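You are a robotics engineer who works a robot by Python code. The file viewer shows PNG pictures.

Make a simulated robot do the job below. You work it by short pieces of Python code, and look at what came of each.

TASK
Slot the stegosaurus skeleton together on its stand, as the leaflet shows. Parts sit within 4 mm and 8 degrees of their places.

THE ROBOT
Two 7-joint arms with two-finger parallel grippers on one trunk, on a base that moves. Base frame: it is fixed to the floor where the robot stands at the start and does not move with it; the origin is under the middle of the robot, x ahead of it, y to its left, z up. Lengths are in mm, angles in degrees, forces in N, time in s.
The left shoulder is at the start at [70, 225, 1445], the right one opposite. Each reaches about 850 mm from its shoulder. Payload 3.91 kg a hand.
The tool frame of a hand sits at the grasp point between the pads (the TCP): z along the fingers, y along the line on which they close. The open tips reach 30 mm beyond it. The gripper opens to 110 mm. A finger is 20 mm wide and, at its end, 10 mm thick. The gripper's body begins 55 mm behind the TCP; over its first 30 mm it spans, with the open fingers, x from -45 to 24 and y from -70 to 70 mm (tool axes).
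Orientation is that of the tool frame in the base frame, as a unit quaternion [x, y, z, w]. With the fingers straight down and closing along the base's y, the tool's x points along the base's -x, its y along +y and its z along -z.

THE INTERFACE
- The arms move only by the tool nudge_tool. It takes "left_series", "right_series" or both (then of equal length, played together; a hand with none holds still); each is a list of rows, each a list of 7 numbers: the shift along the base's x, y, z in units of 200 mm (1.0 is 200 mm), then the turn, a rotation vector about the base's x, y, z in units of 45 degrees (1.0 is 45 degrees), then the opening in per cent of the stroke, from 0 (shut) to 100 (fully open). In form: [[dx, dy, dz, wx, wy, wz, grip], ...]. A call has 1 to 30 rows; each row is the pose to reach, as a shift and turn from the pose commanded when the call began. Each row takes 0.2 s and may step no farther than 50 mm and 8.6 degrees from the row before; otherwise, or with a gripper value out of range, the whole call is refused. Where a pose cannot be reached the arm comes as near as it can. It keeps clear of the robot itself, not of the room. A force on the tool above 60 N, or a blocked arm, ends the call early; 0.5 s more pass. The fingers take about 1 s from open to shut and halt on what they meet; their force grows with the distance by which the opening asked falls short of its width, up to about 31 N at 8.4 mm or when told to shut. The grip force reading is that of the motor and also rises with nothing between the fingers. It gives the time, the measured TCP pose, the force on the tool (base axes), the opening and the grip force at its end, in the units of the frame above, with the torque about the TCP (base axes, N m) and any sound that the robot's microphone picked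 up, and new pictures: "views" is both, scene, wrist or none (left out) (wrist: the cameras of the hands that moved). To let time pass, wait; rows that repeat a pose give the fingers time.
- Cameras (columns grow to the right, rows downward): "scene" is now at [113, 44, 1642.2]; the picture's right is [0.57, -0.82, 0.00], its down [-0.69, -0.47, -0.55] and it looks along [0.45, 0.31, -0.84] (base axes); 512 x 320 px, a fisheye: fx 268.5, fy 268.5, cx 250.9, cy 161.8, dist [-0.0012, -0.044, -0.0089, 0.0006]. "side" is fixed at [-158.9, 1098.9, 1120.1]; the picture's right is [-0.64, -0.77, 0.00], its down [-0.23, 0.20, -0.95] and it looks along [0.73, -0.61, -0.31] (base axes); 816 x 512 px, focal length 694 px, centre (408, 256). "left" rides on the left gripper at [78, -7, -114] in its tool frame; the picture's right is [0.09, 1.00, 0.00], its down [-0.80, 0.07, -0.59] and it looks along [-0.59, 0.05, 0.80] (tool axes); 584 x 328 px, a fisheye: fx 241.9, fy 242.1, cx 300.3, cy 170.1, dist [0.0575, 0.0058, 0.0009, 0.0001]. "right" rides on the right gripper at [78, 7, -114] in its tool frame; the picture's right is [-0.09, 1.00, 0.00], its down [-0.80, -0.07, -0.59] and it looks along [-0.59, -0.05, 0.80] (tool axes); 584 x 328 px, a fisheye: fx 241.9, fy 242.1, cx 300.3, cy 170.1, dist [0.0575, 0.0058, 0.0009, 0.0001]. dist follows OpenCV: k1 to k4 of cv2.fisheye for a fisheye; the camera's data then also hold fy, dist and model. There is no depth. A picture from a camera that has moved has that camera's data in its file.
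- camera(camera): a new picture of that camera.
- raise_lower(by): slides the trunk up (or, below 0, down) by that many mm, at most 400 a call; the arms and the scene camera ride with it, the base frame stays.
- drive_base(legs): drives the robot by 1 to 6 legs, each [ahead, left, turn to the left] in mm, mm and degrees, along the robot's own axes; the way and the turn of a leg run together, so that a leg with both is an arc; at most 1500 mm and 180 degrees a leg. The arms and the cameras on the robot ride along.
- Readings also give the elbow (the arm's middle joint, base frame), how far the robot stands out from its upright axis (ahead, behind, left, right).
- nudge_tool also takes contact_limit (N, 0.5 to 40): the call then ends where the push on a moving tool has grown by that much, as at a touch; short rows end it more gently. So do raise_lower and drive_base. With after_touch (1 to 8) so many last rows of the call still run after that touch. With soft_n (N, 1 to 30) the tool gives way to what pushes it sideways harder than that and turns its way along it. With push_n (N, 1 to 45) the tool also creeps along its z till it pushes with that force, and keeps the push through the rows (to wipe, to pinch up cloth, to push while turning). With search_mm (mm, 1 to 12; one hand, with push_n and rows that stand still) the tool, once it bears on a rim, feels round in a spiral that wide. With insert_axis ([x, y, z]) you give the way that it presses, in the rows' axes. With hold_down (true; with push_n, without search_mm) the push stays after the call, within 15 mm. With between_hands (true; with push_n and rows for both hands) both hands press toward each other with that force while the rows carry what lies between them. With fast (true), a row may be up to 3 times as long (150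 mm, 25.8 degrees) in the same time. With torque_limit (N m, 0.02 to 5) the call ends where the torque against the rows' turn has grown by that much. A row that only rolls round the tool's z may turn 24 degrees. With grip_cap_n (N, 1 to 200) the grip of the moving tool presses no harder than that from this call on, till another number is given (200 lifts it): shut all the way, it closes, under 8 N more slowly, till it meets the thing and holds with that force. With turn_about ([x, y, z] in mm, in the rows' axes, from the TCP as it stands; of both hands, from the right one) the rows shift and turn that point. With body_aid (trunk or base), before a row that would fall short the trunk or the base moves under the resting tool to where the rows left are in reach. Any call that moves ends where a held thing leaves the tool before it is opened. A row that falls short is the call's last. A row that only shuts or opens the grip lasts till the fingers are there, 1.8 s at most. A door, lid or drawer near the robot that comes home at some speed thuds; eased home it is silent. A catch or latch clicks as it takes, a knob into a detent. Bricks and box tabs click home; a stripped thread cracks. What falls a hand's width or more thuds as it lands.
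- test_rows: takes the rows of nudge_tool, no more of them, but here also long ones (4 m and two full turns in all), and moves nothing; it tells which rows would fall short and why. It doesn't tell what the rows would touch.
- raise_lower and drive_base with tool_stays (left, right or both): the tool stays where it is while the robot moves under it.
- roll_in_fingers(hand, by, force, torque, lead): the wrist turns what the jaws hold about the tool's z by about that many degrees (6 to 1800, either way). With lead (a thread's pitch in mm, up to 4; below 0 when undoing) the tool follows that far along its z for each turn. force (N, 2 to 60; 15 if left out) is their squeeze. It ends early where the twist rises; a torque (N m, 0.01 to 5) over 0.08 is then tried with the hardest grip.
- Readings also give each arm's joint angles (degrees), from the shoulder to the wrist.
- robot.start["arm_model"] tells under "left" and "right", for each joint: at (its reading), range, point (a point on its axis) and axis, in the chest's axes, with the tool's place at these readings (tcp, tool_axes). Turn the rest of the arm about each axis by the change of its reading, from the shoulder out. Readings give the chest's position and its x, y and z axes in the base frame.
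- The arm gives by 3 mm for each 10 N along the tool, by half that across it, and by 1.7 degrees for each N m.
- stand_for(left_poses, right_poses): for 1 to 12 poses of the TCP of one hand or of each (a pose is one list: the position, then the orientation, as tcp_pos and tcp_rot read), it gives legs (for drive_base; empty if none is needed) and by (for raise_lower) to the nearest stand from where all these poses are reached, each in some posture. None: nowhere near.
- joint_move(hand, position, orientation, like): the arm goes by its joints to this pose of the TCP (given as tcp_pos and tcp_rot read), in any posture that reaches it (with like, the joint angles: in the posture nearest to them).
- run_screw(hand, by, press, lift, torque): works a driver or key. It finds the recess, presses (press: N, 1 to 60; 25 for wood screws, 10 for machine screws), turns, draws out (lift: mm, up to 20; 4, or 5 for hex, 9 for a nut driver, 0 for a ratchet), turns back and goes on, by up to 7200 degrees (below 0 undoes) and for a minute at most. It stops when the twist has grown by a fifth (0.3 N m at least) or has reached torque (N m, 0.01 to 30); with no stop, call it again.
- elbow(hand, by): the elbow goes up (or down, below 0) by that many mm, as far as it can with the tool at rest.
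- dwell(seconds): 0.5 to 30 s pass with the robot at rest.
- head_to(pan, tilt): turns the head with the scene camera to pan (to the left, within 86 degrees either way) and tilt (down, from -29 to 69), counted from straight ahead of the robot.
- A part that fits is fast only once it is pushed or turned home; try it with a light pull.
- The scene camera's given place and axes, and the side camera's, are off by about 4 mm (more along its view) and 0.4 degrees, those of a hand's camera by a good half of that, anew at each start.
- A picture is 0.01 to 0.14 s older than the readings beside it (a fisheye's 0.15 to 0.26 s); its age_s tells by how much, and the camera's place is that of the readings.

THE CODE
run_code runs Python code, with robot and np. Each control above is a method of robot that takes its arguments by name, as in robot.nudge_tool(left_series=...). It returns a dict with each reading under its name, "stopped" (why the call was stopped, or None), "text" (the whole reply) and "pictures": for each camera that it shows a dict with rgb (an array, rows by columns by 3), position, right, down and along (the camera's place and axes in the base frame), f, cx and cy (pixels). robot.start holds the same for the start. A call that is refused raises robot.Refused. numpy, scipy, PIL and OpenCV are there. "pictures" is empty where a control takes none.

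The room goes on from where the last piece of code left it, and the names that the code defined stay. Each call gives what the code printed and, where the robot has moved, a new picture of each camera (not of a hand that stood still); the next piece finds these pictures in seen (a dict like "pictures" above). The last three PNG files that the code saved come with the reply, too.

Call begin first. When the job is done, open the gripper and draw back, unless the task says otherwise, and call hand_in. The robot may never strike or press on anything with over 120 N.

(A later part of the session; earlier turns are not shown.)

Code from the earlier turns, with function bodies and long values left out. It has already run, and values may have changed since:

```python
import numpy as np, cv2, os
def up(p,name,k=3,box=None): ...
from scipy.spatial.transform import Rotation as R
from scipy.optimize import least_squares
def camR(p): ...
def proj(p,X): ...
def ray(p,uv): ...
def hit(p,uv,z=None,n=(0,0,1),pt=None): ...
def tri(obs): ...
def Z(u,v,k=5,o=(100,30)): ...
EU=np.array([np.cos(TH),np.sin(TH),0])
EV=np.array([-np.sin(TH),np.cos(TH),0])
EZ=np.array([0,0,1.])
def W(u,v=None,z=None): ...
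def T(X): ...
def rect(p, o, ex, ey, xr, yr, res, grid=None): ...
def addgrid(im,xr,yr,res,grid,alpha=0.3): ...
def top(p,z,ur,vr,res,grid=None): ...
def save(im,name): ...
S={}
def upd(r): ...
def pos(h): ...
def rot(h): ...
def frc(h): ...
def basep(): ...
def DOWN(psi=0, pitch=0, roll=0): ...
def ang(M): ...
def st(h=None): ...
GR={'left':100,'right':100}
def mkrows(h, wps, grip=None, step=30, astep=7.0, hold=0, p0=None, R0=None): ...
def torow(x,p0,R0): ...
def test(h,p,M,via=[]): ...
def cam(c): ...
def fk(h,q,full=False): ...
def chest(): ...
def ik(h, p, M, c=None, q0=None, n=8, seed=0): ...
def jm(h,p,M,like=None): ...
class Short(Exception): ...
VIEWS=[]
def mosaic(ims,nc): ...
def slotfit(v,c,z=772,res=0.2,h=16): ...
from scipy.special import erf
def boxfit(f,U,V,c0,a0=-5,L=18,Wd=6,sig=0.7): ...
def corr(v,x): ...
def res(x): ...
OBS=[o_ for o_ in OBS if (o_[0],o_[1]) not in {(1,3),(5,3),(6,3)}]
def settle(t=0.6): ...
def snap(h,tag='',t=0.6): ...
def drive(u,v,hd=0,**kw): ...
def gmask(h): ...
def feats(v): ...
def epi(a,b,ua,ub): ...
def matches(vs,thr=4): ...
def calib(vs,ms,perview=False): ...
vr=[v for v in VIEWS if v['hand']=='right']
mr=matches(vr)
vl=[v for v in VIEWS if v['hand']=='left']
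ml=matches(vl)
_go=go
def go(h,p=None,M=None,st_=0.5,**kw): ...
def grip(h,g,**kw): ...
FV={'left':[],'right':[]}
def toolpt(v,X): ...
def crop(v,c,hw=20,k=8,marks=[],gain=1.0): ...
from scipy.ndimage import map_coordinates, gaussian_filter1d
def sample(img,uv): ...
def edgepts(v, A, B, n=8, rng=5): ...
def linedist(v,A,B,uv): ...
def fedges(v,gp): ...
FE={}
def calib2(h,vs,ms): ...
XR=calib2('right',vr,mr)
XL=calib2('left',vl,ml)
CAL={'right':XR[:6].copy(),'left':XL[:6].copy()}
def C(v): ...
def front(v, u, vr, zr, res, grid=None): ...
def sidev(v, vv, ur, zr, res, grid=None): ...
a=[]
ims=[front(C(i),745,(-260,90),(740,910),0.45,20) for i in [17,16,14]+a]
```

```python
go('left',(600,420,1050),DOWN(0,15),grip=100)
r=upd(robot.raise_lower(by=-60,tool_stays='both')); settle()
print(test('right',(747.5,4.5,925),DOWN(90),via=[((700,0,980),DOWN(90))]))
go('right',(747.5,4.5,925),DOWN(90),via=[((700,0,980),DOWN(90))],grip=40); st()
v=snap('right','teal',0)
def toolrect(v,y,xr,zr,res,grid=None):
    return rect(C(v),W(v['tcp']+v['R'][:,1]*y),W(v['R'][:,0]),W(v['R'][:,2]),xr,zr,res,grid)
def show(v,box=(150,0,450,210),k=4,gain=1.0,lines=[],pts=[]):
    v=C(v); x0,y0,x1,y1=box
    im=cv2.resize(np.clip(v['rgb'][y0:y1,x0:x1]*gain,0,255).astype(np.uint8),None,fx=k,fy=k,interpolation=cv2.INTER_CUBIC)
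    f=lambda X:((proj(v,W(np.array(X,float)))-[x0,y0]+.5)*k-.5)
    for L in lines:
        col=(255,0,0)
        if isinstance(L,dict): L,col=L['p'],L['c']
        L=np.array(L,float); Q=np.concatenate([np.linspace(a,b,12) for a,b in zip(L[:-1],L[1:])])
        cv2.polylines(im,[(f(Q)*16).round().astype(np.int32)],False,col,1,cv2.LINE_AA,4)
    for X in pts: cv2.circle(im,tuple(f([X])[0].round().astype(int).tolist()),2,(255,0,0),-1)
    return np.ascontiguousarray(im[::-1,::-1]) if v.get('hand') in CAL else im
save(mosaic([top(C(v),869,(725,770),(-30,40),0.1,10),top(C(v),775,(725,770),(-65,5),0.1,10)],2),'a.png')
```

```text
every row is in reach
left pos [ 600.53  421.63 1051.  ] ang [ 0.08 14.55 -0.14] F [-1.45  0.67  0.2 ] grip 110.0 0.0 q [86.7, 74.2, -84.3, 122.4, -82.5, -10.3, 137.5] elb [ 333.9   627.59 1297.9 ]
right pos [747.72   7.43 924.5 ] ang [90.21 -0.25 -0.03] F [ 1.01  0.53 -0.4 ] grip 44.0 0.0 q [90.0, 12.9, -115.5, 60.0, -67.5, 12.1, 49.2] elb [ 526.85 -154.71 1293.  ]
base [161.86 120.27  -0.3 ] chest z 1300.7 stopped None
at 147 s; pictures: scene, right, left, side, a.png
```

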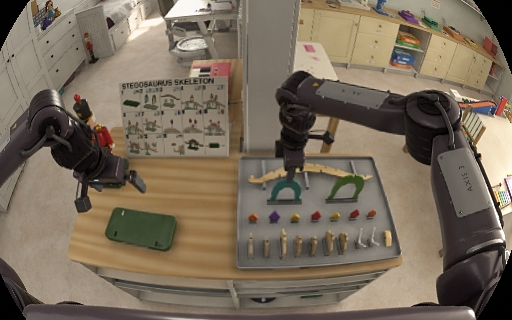

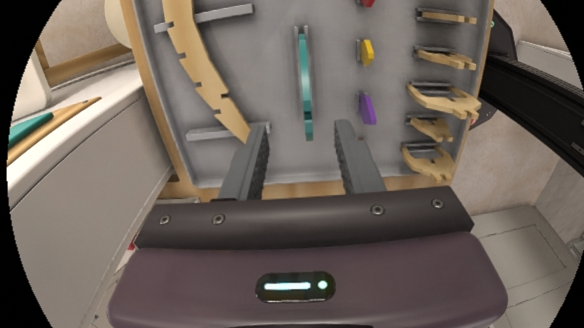

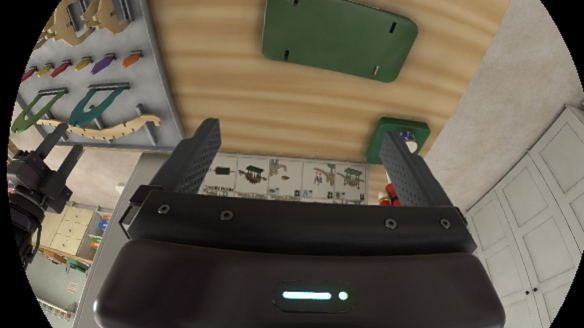

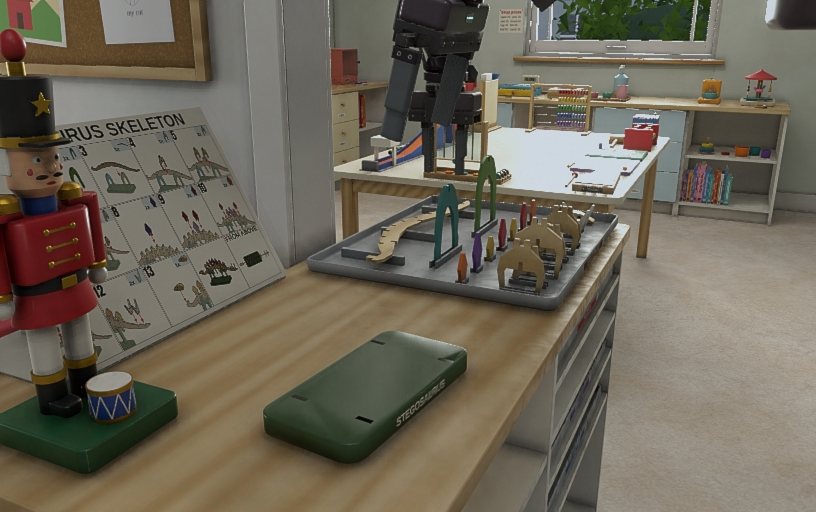

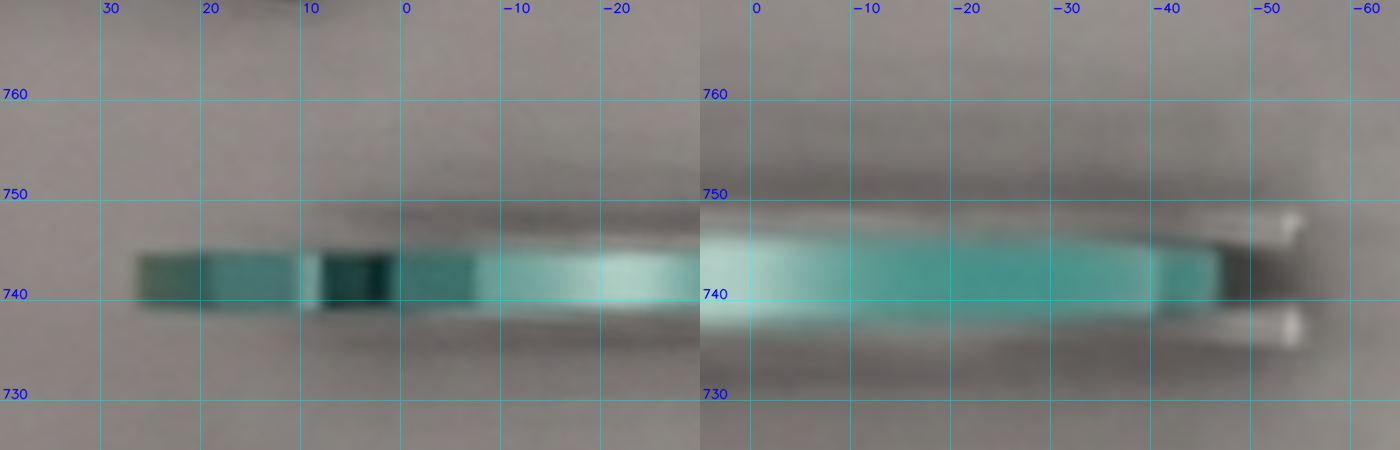

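```python
def fine(h,p,M=None,tol=0.35,n=3,**kw):
    p=np.array(p,float); M=rot(h) if M is None else M
    for i in range(n):
        e=np.linalg.norm(p-pos(h)); ea=np.degrees(R.from_matrix(M@rot(h).T).magnitude())
        if e<tol and ea<0.25: break
        go(h,p,M,**kw)
    return pos(h)-p
ims=[front(C(i),739.2,(-55,65),(745,895),0.2,10) for i in [29]]+[front(C(i),739.2,(-255,-135),(745,895),0.2,10) for i in [28]]
save(mosaic(ims,2),'a.png')
for k in range(3):
    go('right',(742.2,3.5,900),DOWN(90)); print(pos('right'),ang(rot('right')))
go('right',(742.2,3.5,868),DOWN(90),contact_limit=4); print(pos('right'),ang(rot('right')))
v=snap('right','teal',0)
c=pos('right')
save(show(v,(220,0,380,210),5,1.2,lines=[[c+(0,-10,-30),c+(0,10,-30)],[(742.2,-44,760),(742.2,-40,810),(742.2,-5,873)]]),'b.png')
```

```text
[741.28   4.45 900.4 ] [89.7   0.25  0.03]
[742.48   2.03 899.2 ] [90.21 -0.41  0.01]
[742.59   2.75 900.  ] [90.21  0.13  0.22]
[742.15   3.72 868.3 ] [89.7  -0.13 -0.22]
at 153 s; pictures: scene, right, side, a.png, b.png
```

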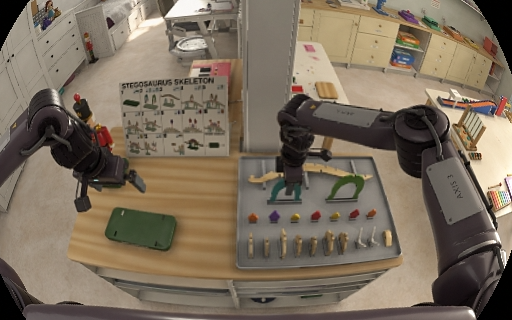

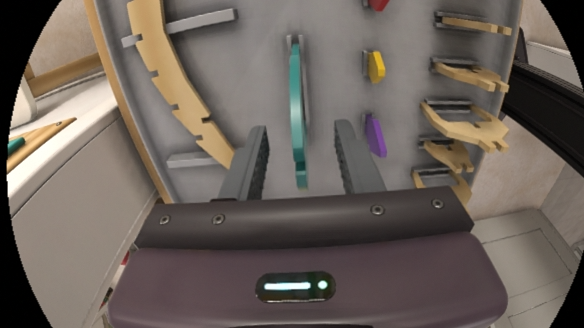

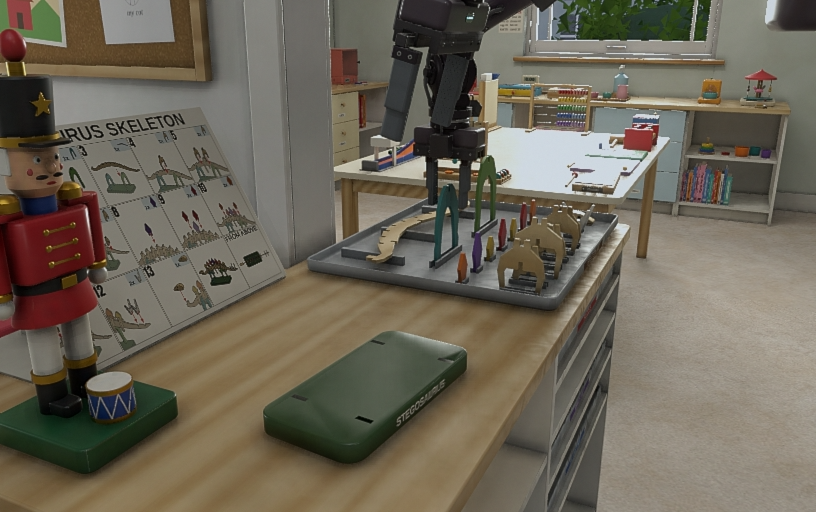

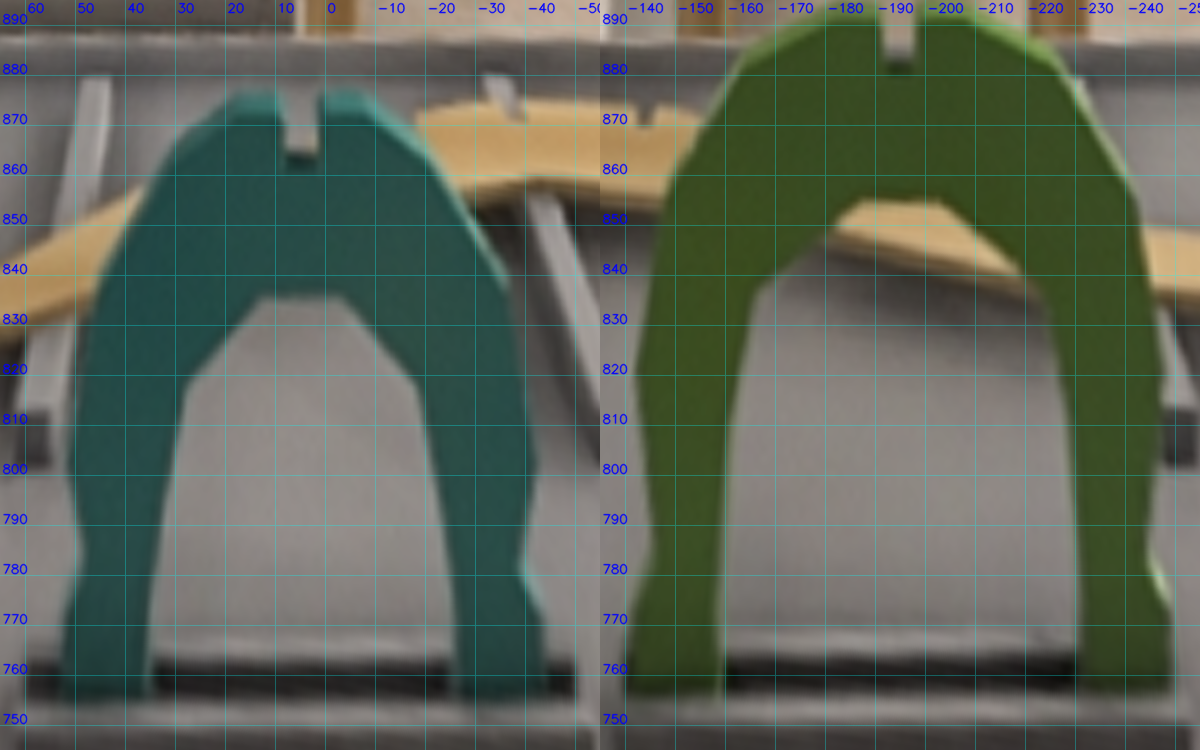

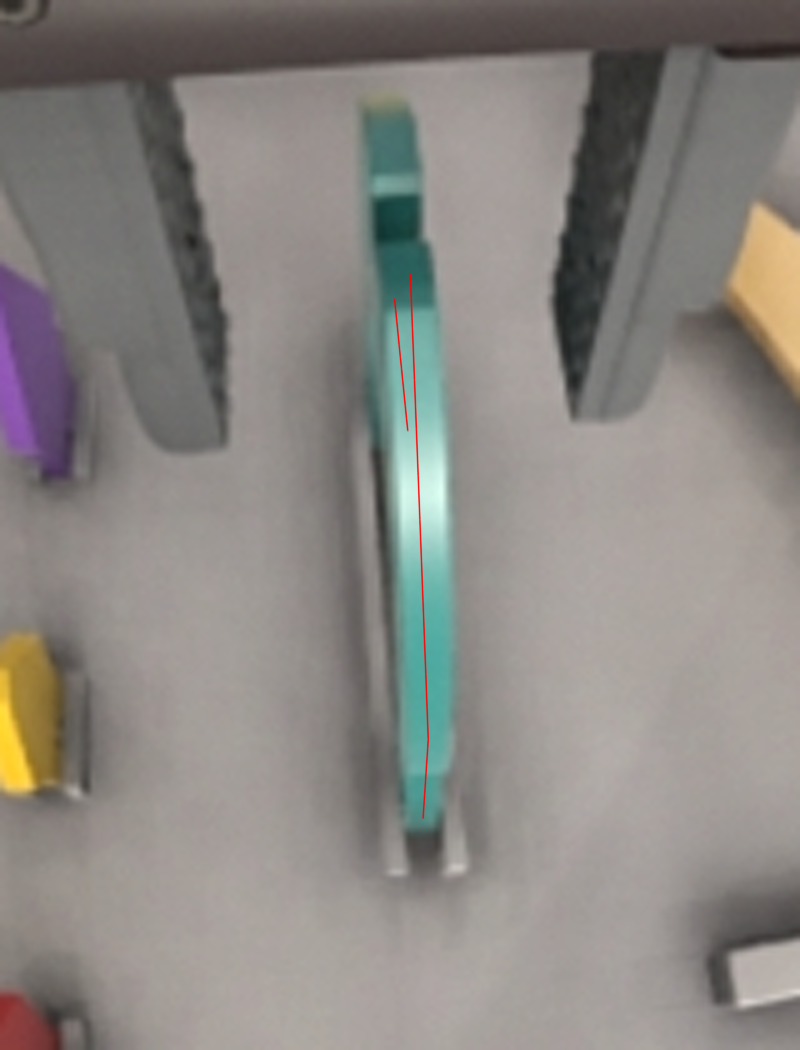

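```python
def rel(h,d=(0,0,0),w=(0,0,0),n=None,g=None,t=0.5,**kw):
    # shift d (mm), turn w (deg) in the table frame from the commanded pose
    d=np.array(d,float);w=np.array(w,float)
    if g is not None: GR[h]=g
    if n is None: n=max(1,int(np.ceil(max(np.linalg.norm(d)/25,np.linalg.norm(w)/7))))
    rows=[list(W(d*i/n)/200)+list(W(w*i/n)/45)+[float(GR[h])] for i in range(1,n+1)]
    r=upd(robot.nudge_tool(**{h+'_series':rows},**kw))
    if t: settle(t)
    return r
rel('right',(0,0,50))
seq=[(0,0,0),(-25,0,0),(25,0,0),(1,0,0),(1,0,0),(-1,0,0),(-1,0,0),(0,1,0),(0,1,0),(0,-1,0),(0,-1,0),(0,0,5),(0,0,-5),(.4,0,0),(.4,0,0),(-.8,0,0)]
TV=[]
for d in seq:
    if any(d): rel('right',d)
    TV.append(snap('right','test',0))
g0=cv2.cvtColor(TV[0]['rgb'],cv2.COLOR_RGB2GRAY); mk=gmask('right'); cv2.rectangle(mk,(205,110),(400,210),0,-1); mk[:, :120]=0; mk[:,500:]=0
k0=cv2.goodFeaturesToTrack(g0,200,0.02,5,mask=mk)
def track(v):
    k,stt,_=cv2.calcOpticalFlowPyrLK(g0,cv2.cvtColor(v['rgb'],cv2.COLOR_RGB2GRAY),k0,None,winSize=(11,11),maxLevel=3); return k[:,0]
A=C(TV[0]); B=dict(A); B['position']=A['position']+W(-25,0,0); kb=track(TV[1])
X=[tri([(A,a),(B,b)]) for a,b in zip(k0[:,0],kb)]; ok=np.array([abs(x[1]).max()<.6 and 735<x[0][2]<880 for x in X]); X=np.array([x[0] for x in X])[ok]; print(ok.sum())
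cum=np.cumsum(seq,0)
for v,c in zip(TV,cum):
    k=track(v)[ok]
    o=least_squares(lambda x:(proj(corr(A,x),X)-k).ravel(),np.zeros(6),loss='soft_l1',f_scale=.2)
    q=corr(A,o.x); Rw=camR(q).T@camR(A); tcp=q['position']+Rw@(W(TV[0]['tcp'])-A['position'])
    print('cmd',c,'read',v['tcp']-TV[0]['tcp'],R.from_matrix(v['R']@TV[0]['R'].T).as_rotvec(degrees=True),'vis',T(tcp)-TV[0]['tcp'],T(R.from_matrix(Rw).as_rotvec(degrees=True)))
```

```text
79
cmd [0. 0. 0.] read [0. 0. 0.] [0. 0. 0.] vis [0.08 0.06 0.03] [-0.05  0.02 -0.02]
cmd [-25.   0.   0.] read [-26.53  -0.01   0.1 ] [-0.  -0.   0.1] vis [-25.12  -0.08  -0.04] [ 0.06 -0.03  0.02]
cmd [0. 0. 0.] read [-0.77  0.24 -1.1 ] [-0.  -0.   0.1] vis [-0.8  -0.38 -0.55] [ 0.18  0.09 -0.01]
cmd [1. 0. 0.] read [-0.61 -0.6  -2.  ] [-0.  -0.   0.1] vis [ 0.07 -0.64 -1.39] [ 0.23  0.09 -0.01]
cmd [2. 0. 0.] read [ 0.76 -0.02 -0.7 ] [-0.  -0.   0.1] vis [ 0.97 -0.37 -0.87] [ 0.08  0.05 -0.03]
cmd [1. 0. 0.] read [ 0.76 -0.02 -0.7 ] [-0.  -0.   0.1] vis [ 0.99 -0.52 -0.96] [ 0.17  0.09 -0.01]
cmd [0. 0. 0.] read [-2.21 -0.97 -0.5 ] [-0.  -0.   0.1] vis [-0.45 -1.74 -0.75] [ 0.27  0.14 -0.  ]
cmd [0. 1. 0.] read [-1.26  1.57  0.3 ] [-0.  -0.   0.1] vis [-0.56 -0.05 -0.35] [ 0.18  0.09 -0.01]
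cmd [0. 2. 0.] read [-1.9   2.09 -1.8 ] [-0.  -0.   0.1] vis [-1.94  0.29 -1.26] [ 0.44 -0.17 -0.14]
cmd [0. 1. 0.] read [-2.76  0.94 -1.2 ] [-0.  -0.   0.1] vis [-0.71 -0.49 -0.66] [ 0.11  0.08 -0.03]
cmd [0. 0. 0.] read [-0.37 -1.04 -0.9 ] [-0.  -0.   0.1] vis [-0.45 -1.54 -0.39] [ 0.17  0.08 -0.01]
cmd [0. 0. 5.] read [-0.77 -0.96  4.9 ] [-0.  -0.   0.1] vis [-0.48 -1.57  4.08] [0.25 0.12 0.01]
cmd [0. 0. 0.] read [ 0.18 -1.52 -1.5 ] [-0.  -0.   0.1] vis [-0.18 -1.53 -0.72] [0.21 0.12 0.01]
cmd [0.4 0.  0. ] read [ 0.72 -1.54 -1.2 ] [-0.  -0.   0.1] vis [ 0.54 -1.67 -0.54] [ 0.23  0.11 -0.01]
cmd [0.8 0.  0. ] read [ 0.2  -0.75  0.7 ] [-0.  -0.   0.1] vis [ 0.13 -1.86 -0.62] [ 0.43 -0.01 -0.03]
cmd [0. 0. 0.] read [ 0.6  -0.61 -0.4 ] [-0.  -0.   0.1] vis [ 0.07 -1.48 -0.16] [0.28 0.08 0.01]
at 169 s; pictures: scene, right, side
```

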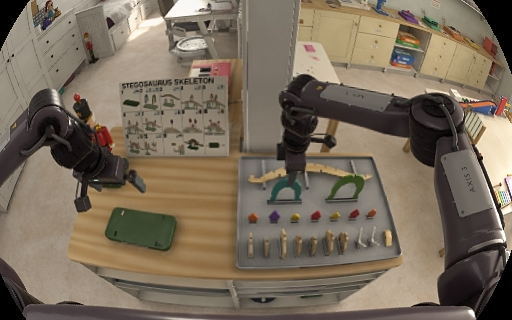

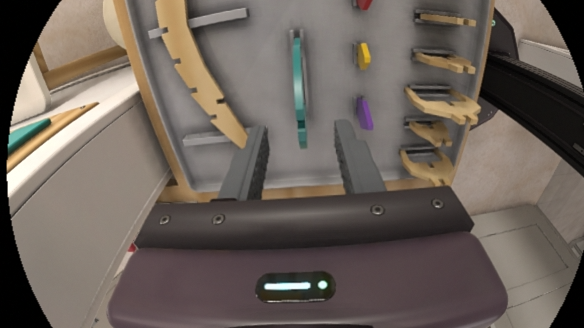

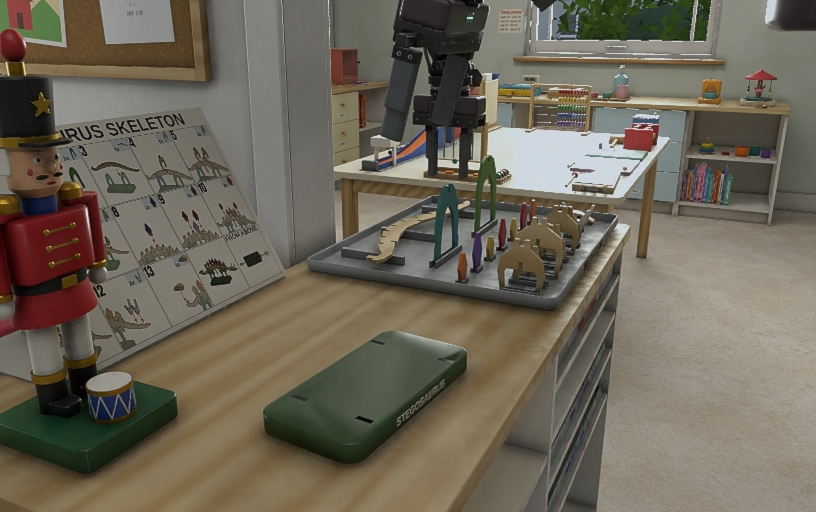

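```python
CMD={}
def sync(h=None):
    for k in ([h] if h else ['left','right']): CMD[k]=[pos(k),rot(k)]
sync()
SKIP=('t:','left_','right_','trunk travel','robot x','stands out','chest','head pan','left joints allow','right joints allow')
def extras(r): return [l for l in r['text'].split('\n') if not any(l.startswith(k) for k in SKIP)]
def blend(h,g=0.35):
    p,M=CMD[h]; e=pos(h)-p; w=R.from_matrix(rot(h)@M.T).as_rotvec()
    if np.linalg.norm(e)>4 or np.linalg.norm(w)>0.02: g=1
    CMD[h]=[p+g*e,R.from_rotvec(w*g).as_matrix()@M]
def go(h,p=None,M=None,grip=None,via=[],step=30,astep=7.0,hold=0,ok=False,t=0.5,g=0.35,**kw):
    p0,R0=CMD[h]
    rows=mkrows(h,list(via)+[(p,M)],grip,step,astep,hold,p0,R0)
    if grip is not None: GR[h]=grip
    why=None
    while rows:
        ch,rows=rows[:30],rows[30:]
        r=upd(robot.nudge_tool(**{h+'_series':[torow(x,p0,R0) for x in ch]},**kw)); ex=extras(r)
        if ex: print('  >',ex)
        p0,R0=ch[-1][0],ch[-1][1]
        if r['stopped']: why=r['stopped']; break
        if any('out of reach' in l for l in ex): why='reach'; break
    if t: settle(t)
    if why:
        sync(h)
        if not ok: st(h); raise Short(why)
    else:
        CMD[h]=[p0,R0]
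        if t: blend(h,g)
    r['why']=why
    return r
def rel(h,d=(0,0,0),w=(0,0,0),**kw):
    p,M=CMD[h]; kw.setdefault('g',0.15)
    return go(h,p+np.array(d,float),R.from_rotvec(np.radians(w)).as_matrix()@M,**kw)
_drive=drive
def drive(*a,**k):
    r=_drive(*a,**k); sync(); return r
def trunk(z,**kw):
    r=upd(robot.raise_lower(by=float(z-S['chest position'][2]),**kw)); ex=extras(r)
    if ex: print(ex)
    settle(); sync()
def force(h,t=1.0):
    r=upd(robot.dwell(seconds=t)); return frc(h),T(S[h+'_ft_torque'])
def toolslice(v,z,xr,yr,res,grid=None):
    return rect(C(v),W(v['tcp']+v['R'][:,2]*z),W(v['R'][:,1]),W(v['R'][:,0]),yr,xr,res,grid)
print(robot.dwell(seconds=1)['text'])
rel('right',(0.5,1.0,-52),contact_limit=4)
v=snap('right','teal',0); print(v['tcp'],ang(v['R']))
save(mosaic([toolslice(v,-6,(-20,20),(25,-25),0.1,5),toolslice(v,95,(20,60),(25,-25),0.1,5)],2),'a.png')
```

```text
t: 170.4
left_tcp_pos: [368.5, 634.3, 1052.4]
left_tcp_rot: [-0.213, 0.969, 0.026, 0.124]
left_ft_force: [-0.2, 0.3, -0.4]
left_mean force: [-0.15, 0.21, -0.09]
left_ft_torque: [0.0, 0.0, 0.0]
left_grip_width: 110.0
left_grip_force: 0.1
left_joint angles: [86.9, 74.2, -84.2, 122.4, -82.7, -10.2, 137.5]
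left_elbow: [40.4, 711.0, 1295.2]
right_tcp_pos: [673.7, 314.1, 918.0]
right_tcp_rot: [0.841, -0.541, 0.002, -0.001]
right_ft_force: [1.1, 0.5, -0.1]
right_mean force: [-0.3, 0.09, 0.11]
right_ft_torque: [0.01, 0.04, -0.01]
right_grip_width: 44.0
right_grip_force: 0.0
right_joint angles: [89.5, 14.7, -114.9, 62.3, -67.0, 10.5, 50.0]
right_elbow: [545.7, 72.2, 1286.0]
trunk travel left (down, up): [-799.0, 141.0]
robot x, y, heading: [96.8, 176.9, 24.4]
stands out: [637.0, 265.0, 579.0, 362.0]
chest position: [100.0, 181.1, 1298.4]
chest axes: [[0.9097, 0.4153, -0.0044], [-0.4153, 0.9097, -0.0012], [0.0035, 0.0029, 1.0]]
head pan, tilt: [-0.1, 49.9]
[742.88   6.25 865.8 ] [89.8  -0.13 -0.22]
at 173 s; pictures: scene, right, side, a.png
```

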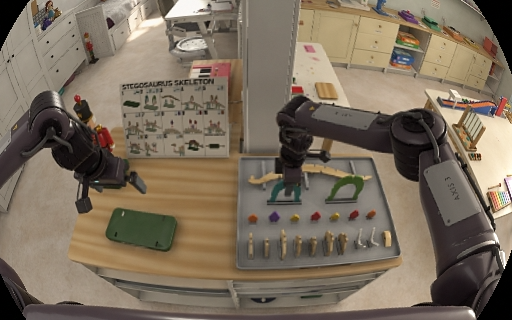

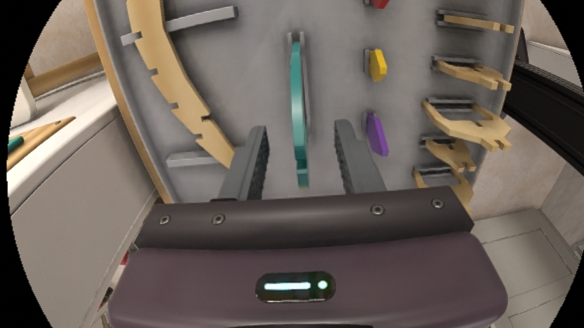

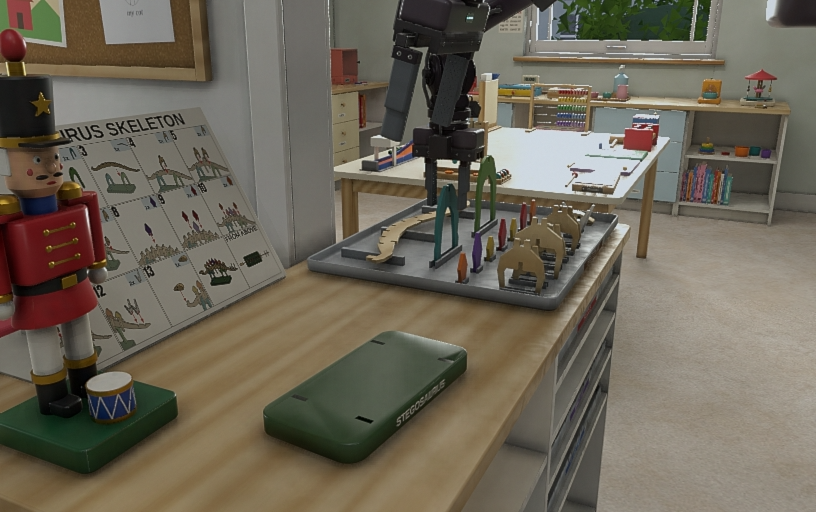

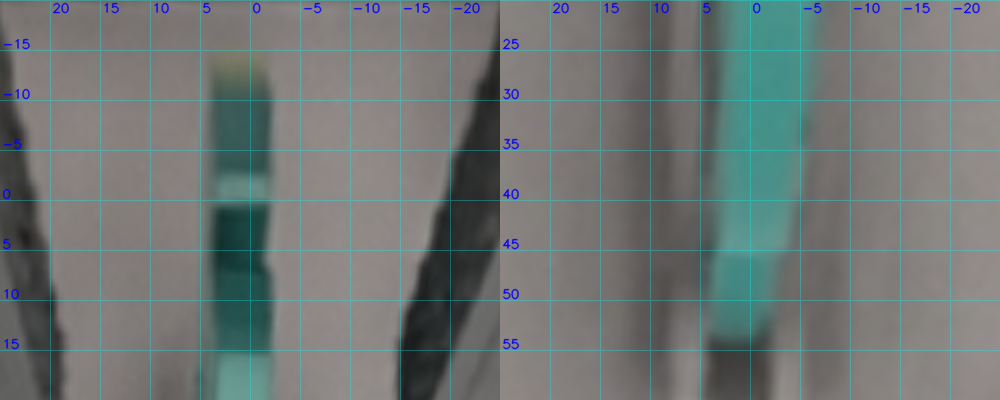

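```python
def force(h,t=1.0):
    r=upd(robot.dwell(seconds=t)); return T(S[h+'_mean force']),T(S[h+'_ft_torque'])
rel('right',(-0.5,-1.8,0),grip=14)
print(force('right'))
v0=snap('right','teal',0)
grip('right',0); print(S['right_grip_width'],S['right_grip_force'],force('right'),pos('right'))
v1=snap('right','teal',0)
rel('right',(0,0,6),step=2); print(force('right'))
rel('right',(0,0,30),step=6); print(force('right'))
v2=snap('right','teal',0)
save(mosaic([show(v,(250,0,350,210),4,1.2) for v in(v0,v1,v2)],3),'a.png')
```

```text
(array([-0.15, -0.17,  0.06]), array([0.02, 0.01, 0.02]))
5.9 31.7 (array([-0.19, -0.06,  0.14]), array([-0.02,  0.02,  0.02])) [742.91   2.49 865.9 ]
(array([ 0.34,  0.03, -0.16]), array([-0.  , -0.01,  0.01]))
(array([-0.08,  0.1 , -0.4 ]), array([-0.  , -0.01,  0.01]))
at 183 s; pictures: scene, right, side, a.png
```

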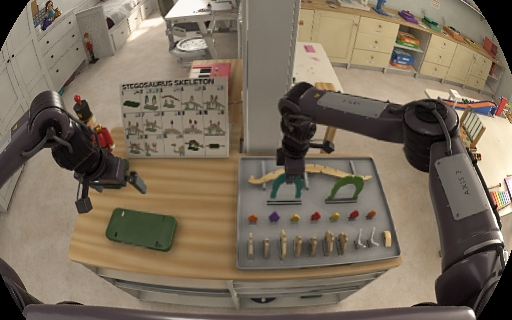

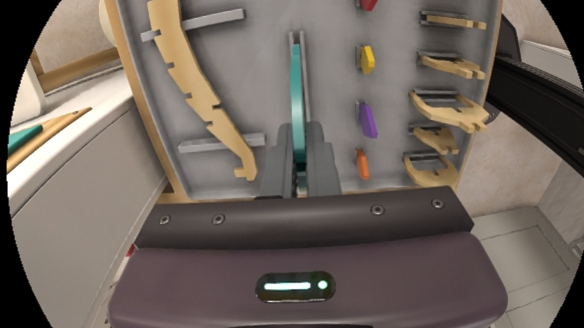

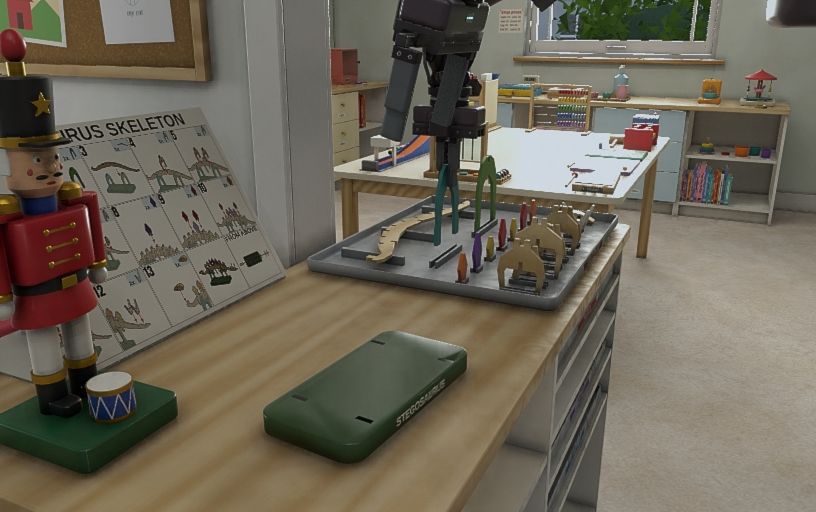

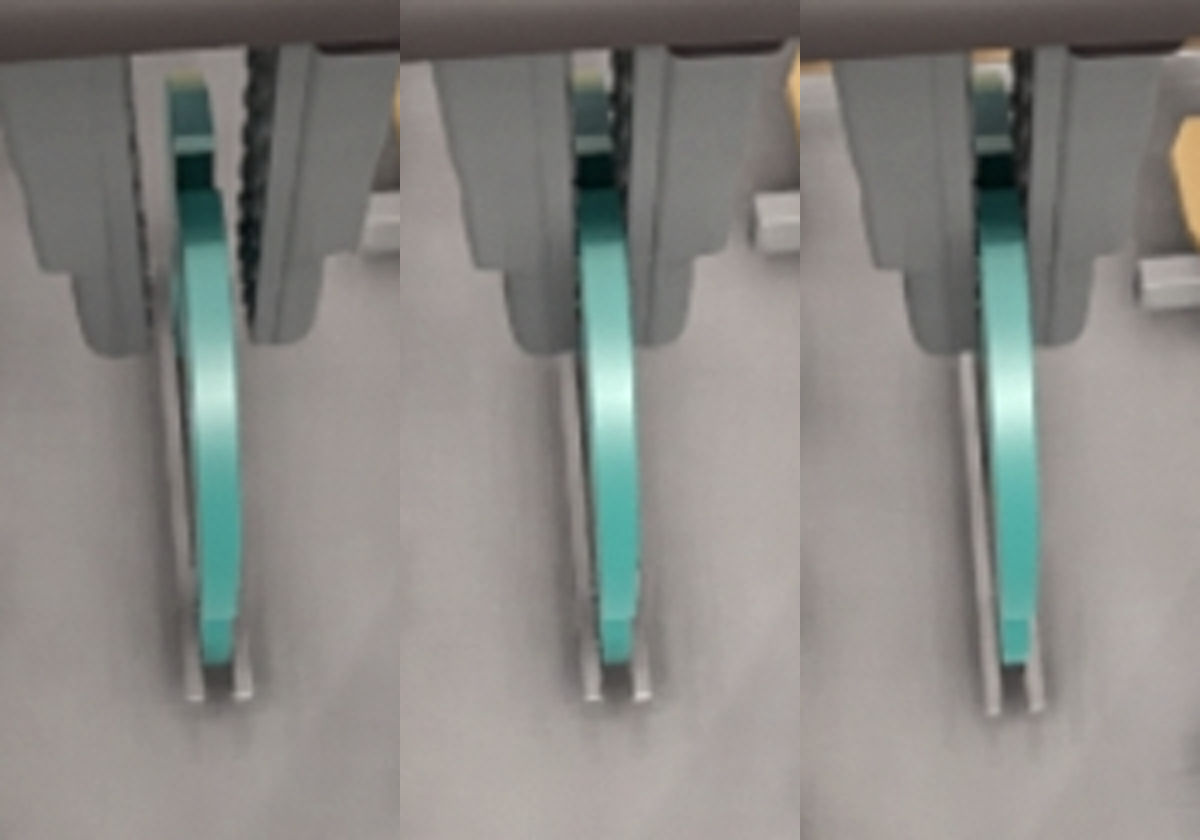

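```python
go('right',(742,3,1010),DOWN(90))
go('right',(630,-60,1010),DOWN(-5))
drive(160,730); st()
print(test('right',(641,520,920),DOWN(-5)))
```

```text
left pos [ 597.67 1020.63 1051.3 ] ang [ 0.08 14.55 -0.14] F [-0.64  0.52 -0.2 ] grip 110.0 0.1 q [86.8, 74.2, -84.3, 122.2, -82.6, -10.3, 137.4] elb [ 331.41 1228.84 1298.4 ]
right pos [ 626.17  538.4  1011.7 ] ang [-4.78  0.11 -0.02] F [-0.85  0.06 -0.3 ] grip 5.9 30.8 q [103.2, 41.4, -111.7, 104.7, -74.9, 6.0, 157.0] elb [ 460.95  310.82 1348.  ]
base [158.76 721.36  -0.2 ] chest z 1300.3 stopped None
every row is in reach
at 193 s; pictures: scene, right, left, side
```

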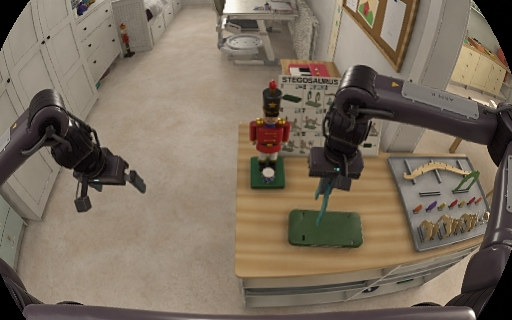

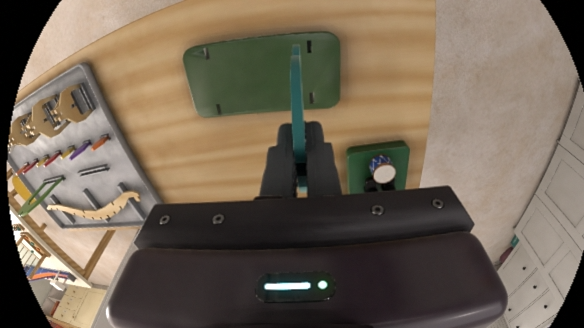

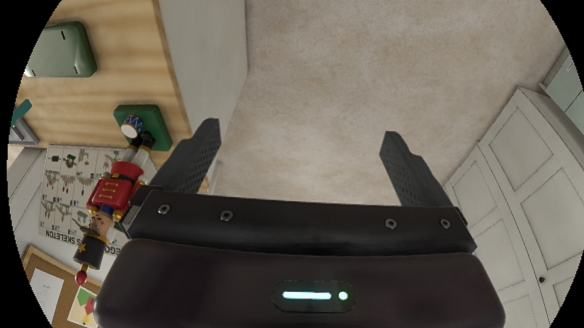

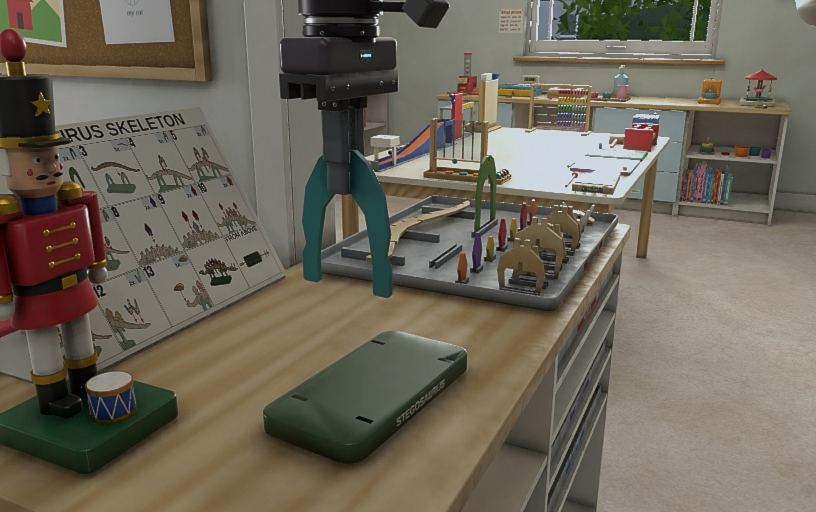

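```python
sv0=snap('side','teal',0); sv0['tcp']=pos('right'); sv0['R']=rot('right')
ids=[]
for p in[(640,450,915),(655,600,915),(625,500,960),(640,515,905)]:
    go('right',p,DOWN(-5)); ids.append(snap('right','stand',0)['id'])
sv1=snap('side','teal',0); sv1['tcp']=pos('right'); sv1['R']=rot('right')
print(ids)
save(mosaic([top(C(i),763,(560,710),(350,630),0.4,50) for i in ids],2),'a.png')
save(mosaic([toolrect(v,3,(-65,65),(-20,135),0.2,10) for v in(sv0,sv1)],2),'b.png')
```

```text
[54, 55, 56, 57]
at 201 s; pictures: scene, right, side, a.png, b.png
```

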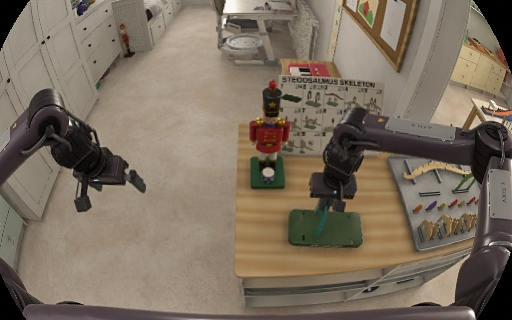

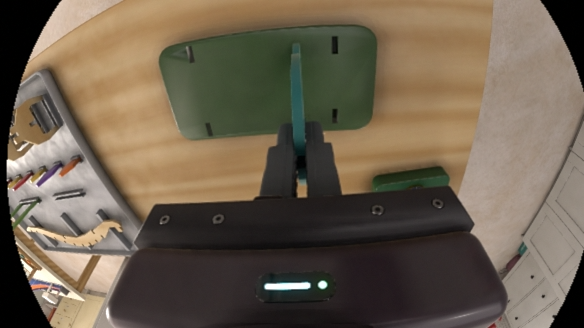

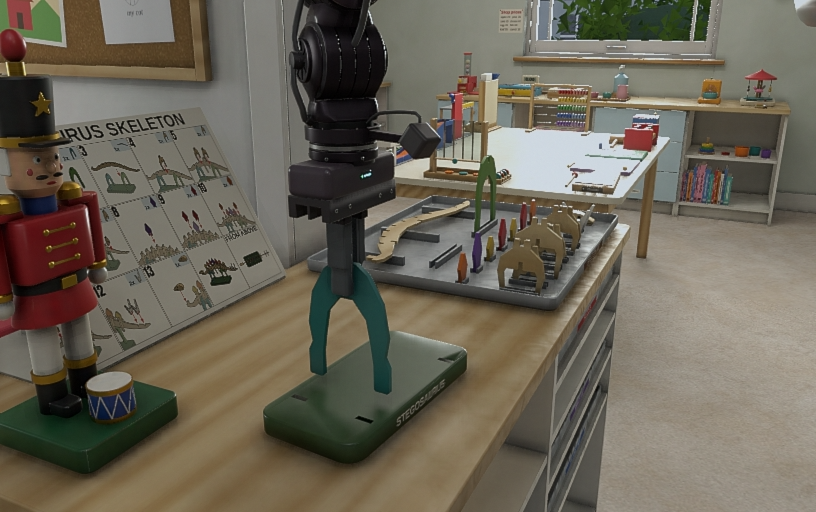

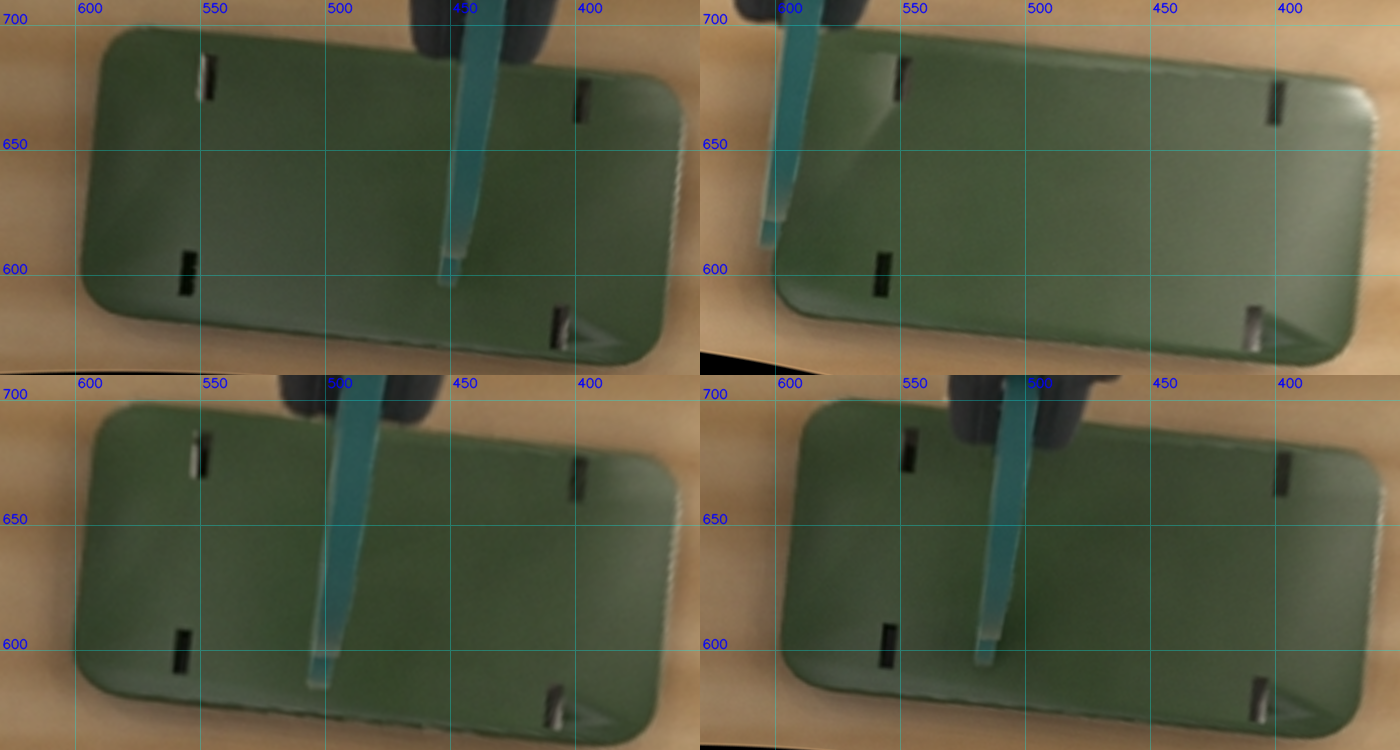

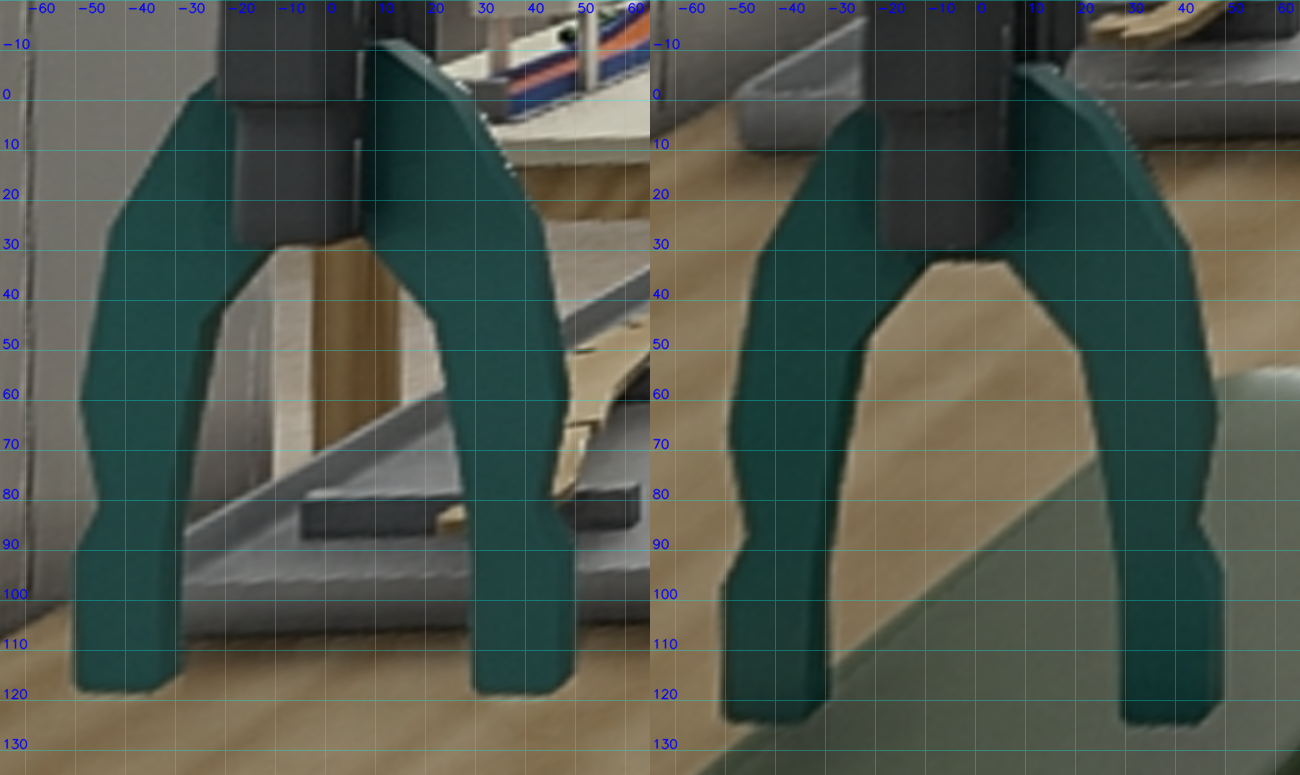

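```python
def boxfit(f,U,V,c0,a0=-5,L=17.7,Wd=6.2,sig=0.7):
    def model(x,U,V):
        a=np.radians(a0); du=U-x[0]; dv=V-x[1]
        s_=du*np.cos(a)+dv*np.sin(a); t_=-du*np.sin(a)+dv*np.cos(a)
        b=lambda y,w:0.5*(erf((y+w/2)/sig/1.414)-erf((y-w/2)/sig/1.414))
        return x[2]*b(s_,x[4])*b(t_,x[5])+x[3]
    k=np.ones((90,30),np.float32); sc_=cv2.filter2D(np.nan_to_num(f).astype(np.float32),-1,k/k.sum())
    m=(abs(U-c0[0])<4)&(abs(V-c0[1])<4); i=np.argmax(np.where(m,sc_,-1)); c=(U.ravel()[i],V.ravel()[i])
    m=(abs(U-c[0])<11.5)&(abs(V-c[1])<6)
    o=least_squares(lambda x:model(x,U[m],V[m])-f[m],[c[0],c[1],.8,0,L,Wd],loss='soft_l1',f_scale=.1,bounds=([0,0,0,-1,15,4.5],[2e3,2e3,2,1,21,8]))
    return o.x
SL=[(679,547),(600.5,555.5),(670,397.5),(579,406.5)]
def slotobs(i,js=range(4),z=763):
    out=[];v=C(i)
    for j in js:
        im,f,U,V=slotfit(v,SL[j],z); x=boxfit(f,U,V,SL[j]); out.append((i,j,proj(v,W(x[0],x[1],z))[0],x))
    return out
OB=[]
for i in ids: OB+=slotobs(i)
for o_ in OB: print(o_[0],o_[1],o_[3])
OBall=[(i,j,uv) for i,j,uv in OBS]+[o_[:3] for o_ in OB]
vi=sorted({o_[0] for o_ in OBall})
def slots(x):
    u,v,z,a,L,sT,sG=x[:7]; a=np.radians(a); eu=np.array([np.cos(a),np.sin(a),0]); ev=np.array([-np.sin(a),np.cos(a),0]); c=np.array([u,v,z])
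    return np.array([c+ev*L/2+eu*sT/2,c+ev*L/2-eu*sT/2,c-ev*L/2+eu*sG/2,c-ev*L/2-eu*sG/2])
def f(x):
    X=slots(x); vs={i:corr(C(i),x[7+6*k:13+6*k]) for k,i in enumerate(vi)}
    return np.r_[np.concatenate([proj(vs[i],W(X[j]))[0]-uv for i,j,uv in OBall])/.25,(x[7:].reshape(-1,6)/[.9,.9,.9,.15,.15,.15]).ravel()]
o=least_squares(f,np.r_[632,477,763,-5.5,150,80,92,np.zeros(6*len(vi))]); cov=np.linalg.inv(o.jac.T@o.jac)
print(o.x[:7],np.sqrt(np.diag(cov))[:7],np.std(o.fun[:2*len(OBall)])); print(slots(o.x)); print(o.x[7:].reshape(-1,6)); STAND=o.x[:7].copy()
```

```text
54 0 [679.12 547.3    0.69   0.09  18.12   6.38]
54 1 [600.68 554.86   0.36   0.05  18.2    6.48]
54 2 [669.8  397.12   0.65   0.05  17.38   5.95]
54 3 [579.52 405.94   0.8    0.05  17.36   6.27]
55 0 [678.23 549.22   0.59   0.15  17.3    6.53]
55 1 [600.18 557.53   0.55   0.03  17.14   5.91]
55 2 [668.82 399.82   0.5    0.03  16.32   6.  ]
55 3 [579.08 409.     0.7    0.07  17.06   6.29]
56 0 [678.22 549.55   0.64   0.1   17.14   6.48]
56 1 [598.75 557.22   0.57   0.09  16.89   5.67]
56 2 [668.72 398.69   0.48   0.04  17.01   5.81]
56 3 [577.77 408.19   0.7    0.08  17.45   6.18]
57 0 [680.23 546.61   0.68   0.07  17.14   6.33]
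57 1 [601.1  554.56   0.78   0.04  16.59   5.4 ]
57 2 [670.7  397.13   0.56   0.03  17.43   5.61]
57 3 [580.4  406.41   0.75   0.06  17.25   6.22]
[632.33 476.22 763.69  -5.74 150.95  79.56  91.35] [0.42 0.35 1.06 0.06 0.67 0.38 0.43] 0.5381553680799637
[[679.46 547.34 763.69]
 [600.3  555.3  763.69]
 [670.22 396.55 763.69]
 [579.33 405.69 763.69]]
[[ 0.   -0.85  1.63 -0.    0.03 -0.1 ]
 [ 0.34 -0.52  0.42 -0.04 -0.04  0.04]
 [ 0.7  -0.75  0.47 -0.09 -0.02 -0.09]
 [ 0.45 -0.54  0.73  0.    0.03 -0.07]
 [-0.23  0.52  1.02  0.01  0.01  0.01]
 [ 0.94  0.21  0.75  0.07 -0.08 -0.  ]
 [ 0.28 -0.1   1.    0.03 -0.03 -0.  ]
 [-0.11  0.66 -1.46  0.03  0.    0.01]
 [-0.83  1.15 -1.37  0.09  0.11  0.17]
 [-0.91  1.15  0.21  0.13  0.13  0.1 ]
 [ 0.46  0.56 -2.25 -0.07  0.04  0.06]]
at 201 s; pictures: none, as the robot has not moved
```

```python
def standpose(i,js=range(4),z=None):
    # stand centre and yaw as seen in view i (fixed shape; scale/height free a little)
    ob=slotobs(i,js); v=C(i)
    def f(x):
        X=slots(np.r_[x,STAND[4:]]); return np.r_[np.concatenate([proj(v,W(X[j]))[0]-uv for _,j,uv,_ in ob])/.25,(x[2]-STAND[2])/1.5]
    o=least_squares(f,STAND[:4]); return np.r_[o.x,STAND[4:]],np.std(o.fun)
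go('right',(641.5,537,892),DOWN(-5.74))
v=snap('right','teal',0); x,e=standpose(v['id']); X=slots(x); print(x,e); Xt=(X-v['tcp'])@v['R']; print(Xt,ang(v['R']))
sv=snap('side','teal',0)
save(mosaic([toolslice(v,118,(10,65),(30,-20),0.08,5),toolslice(v,100,(10,65),(30,-20),0.08,5)],2),'a.png')
up(sv,'b.png',6,(270,330,420,450))
```

```text
[633.11 477.58 764.75  -6.8  150.95  79.56  91.35] 7.715858077847537
[[ -40.74   14.77  129.3 ]
 [  38.81   16.11  129.73]
 [ -44.09 -136.25  130.67]
 [  47.25 -134.71  131.17]] [-5.83 -0.32 -0.53]
at 202 s; pictures: scene, right, side, a.png, b.png
```

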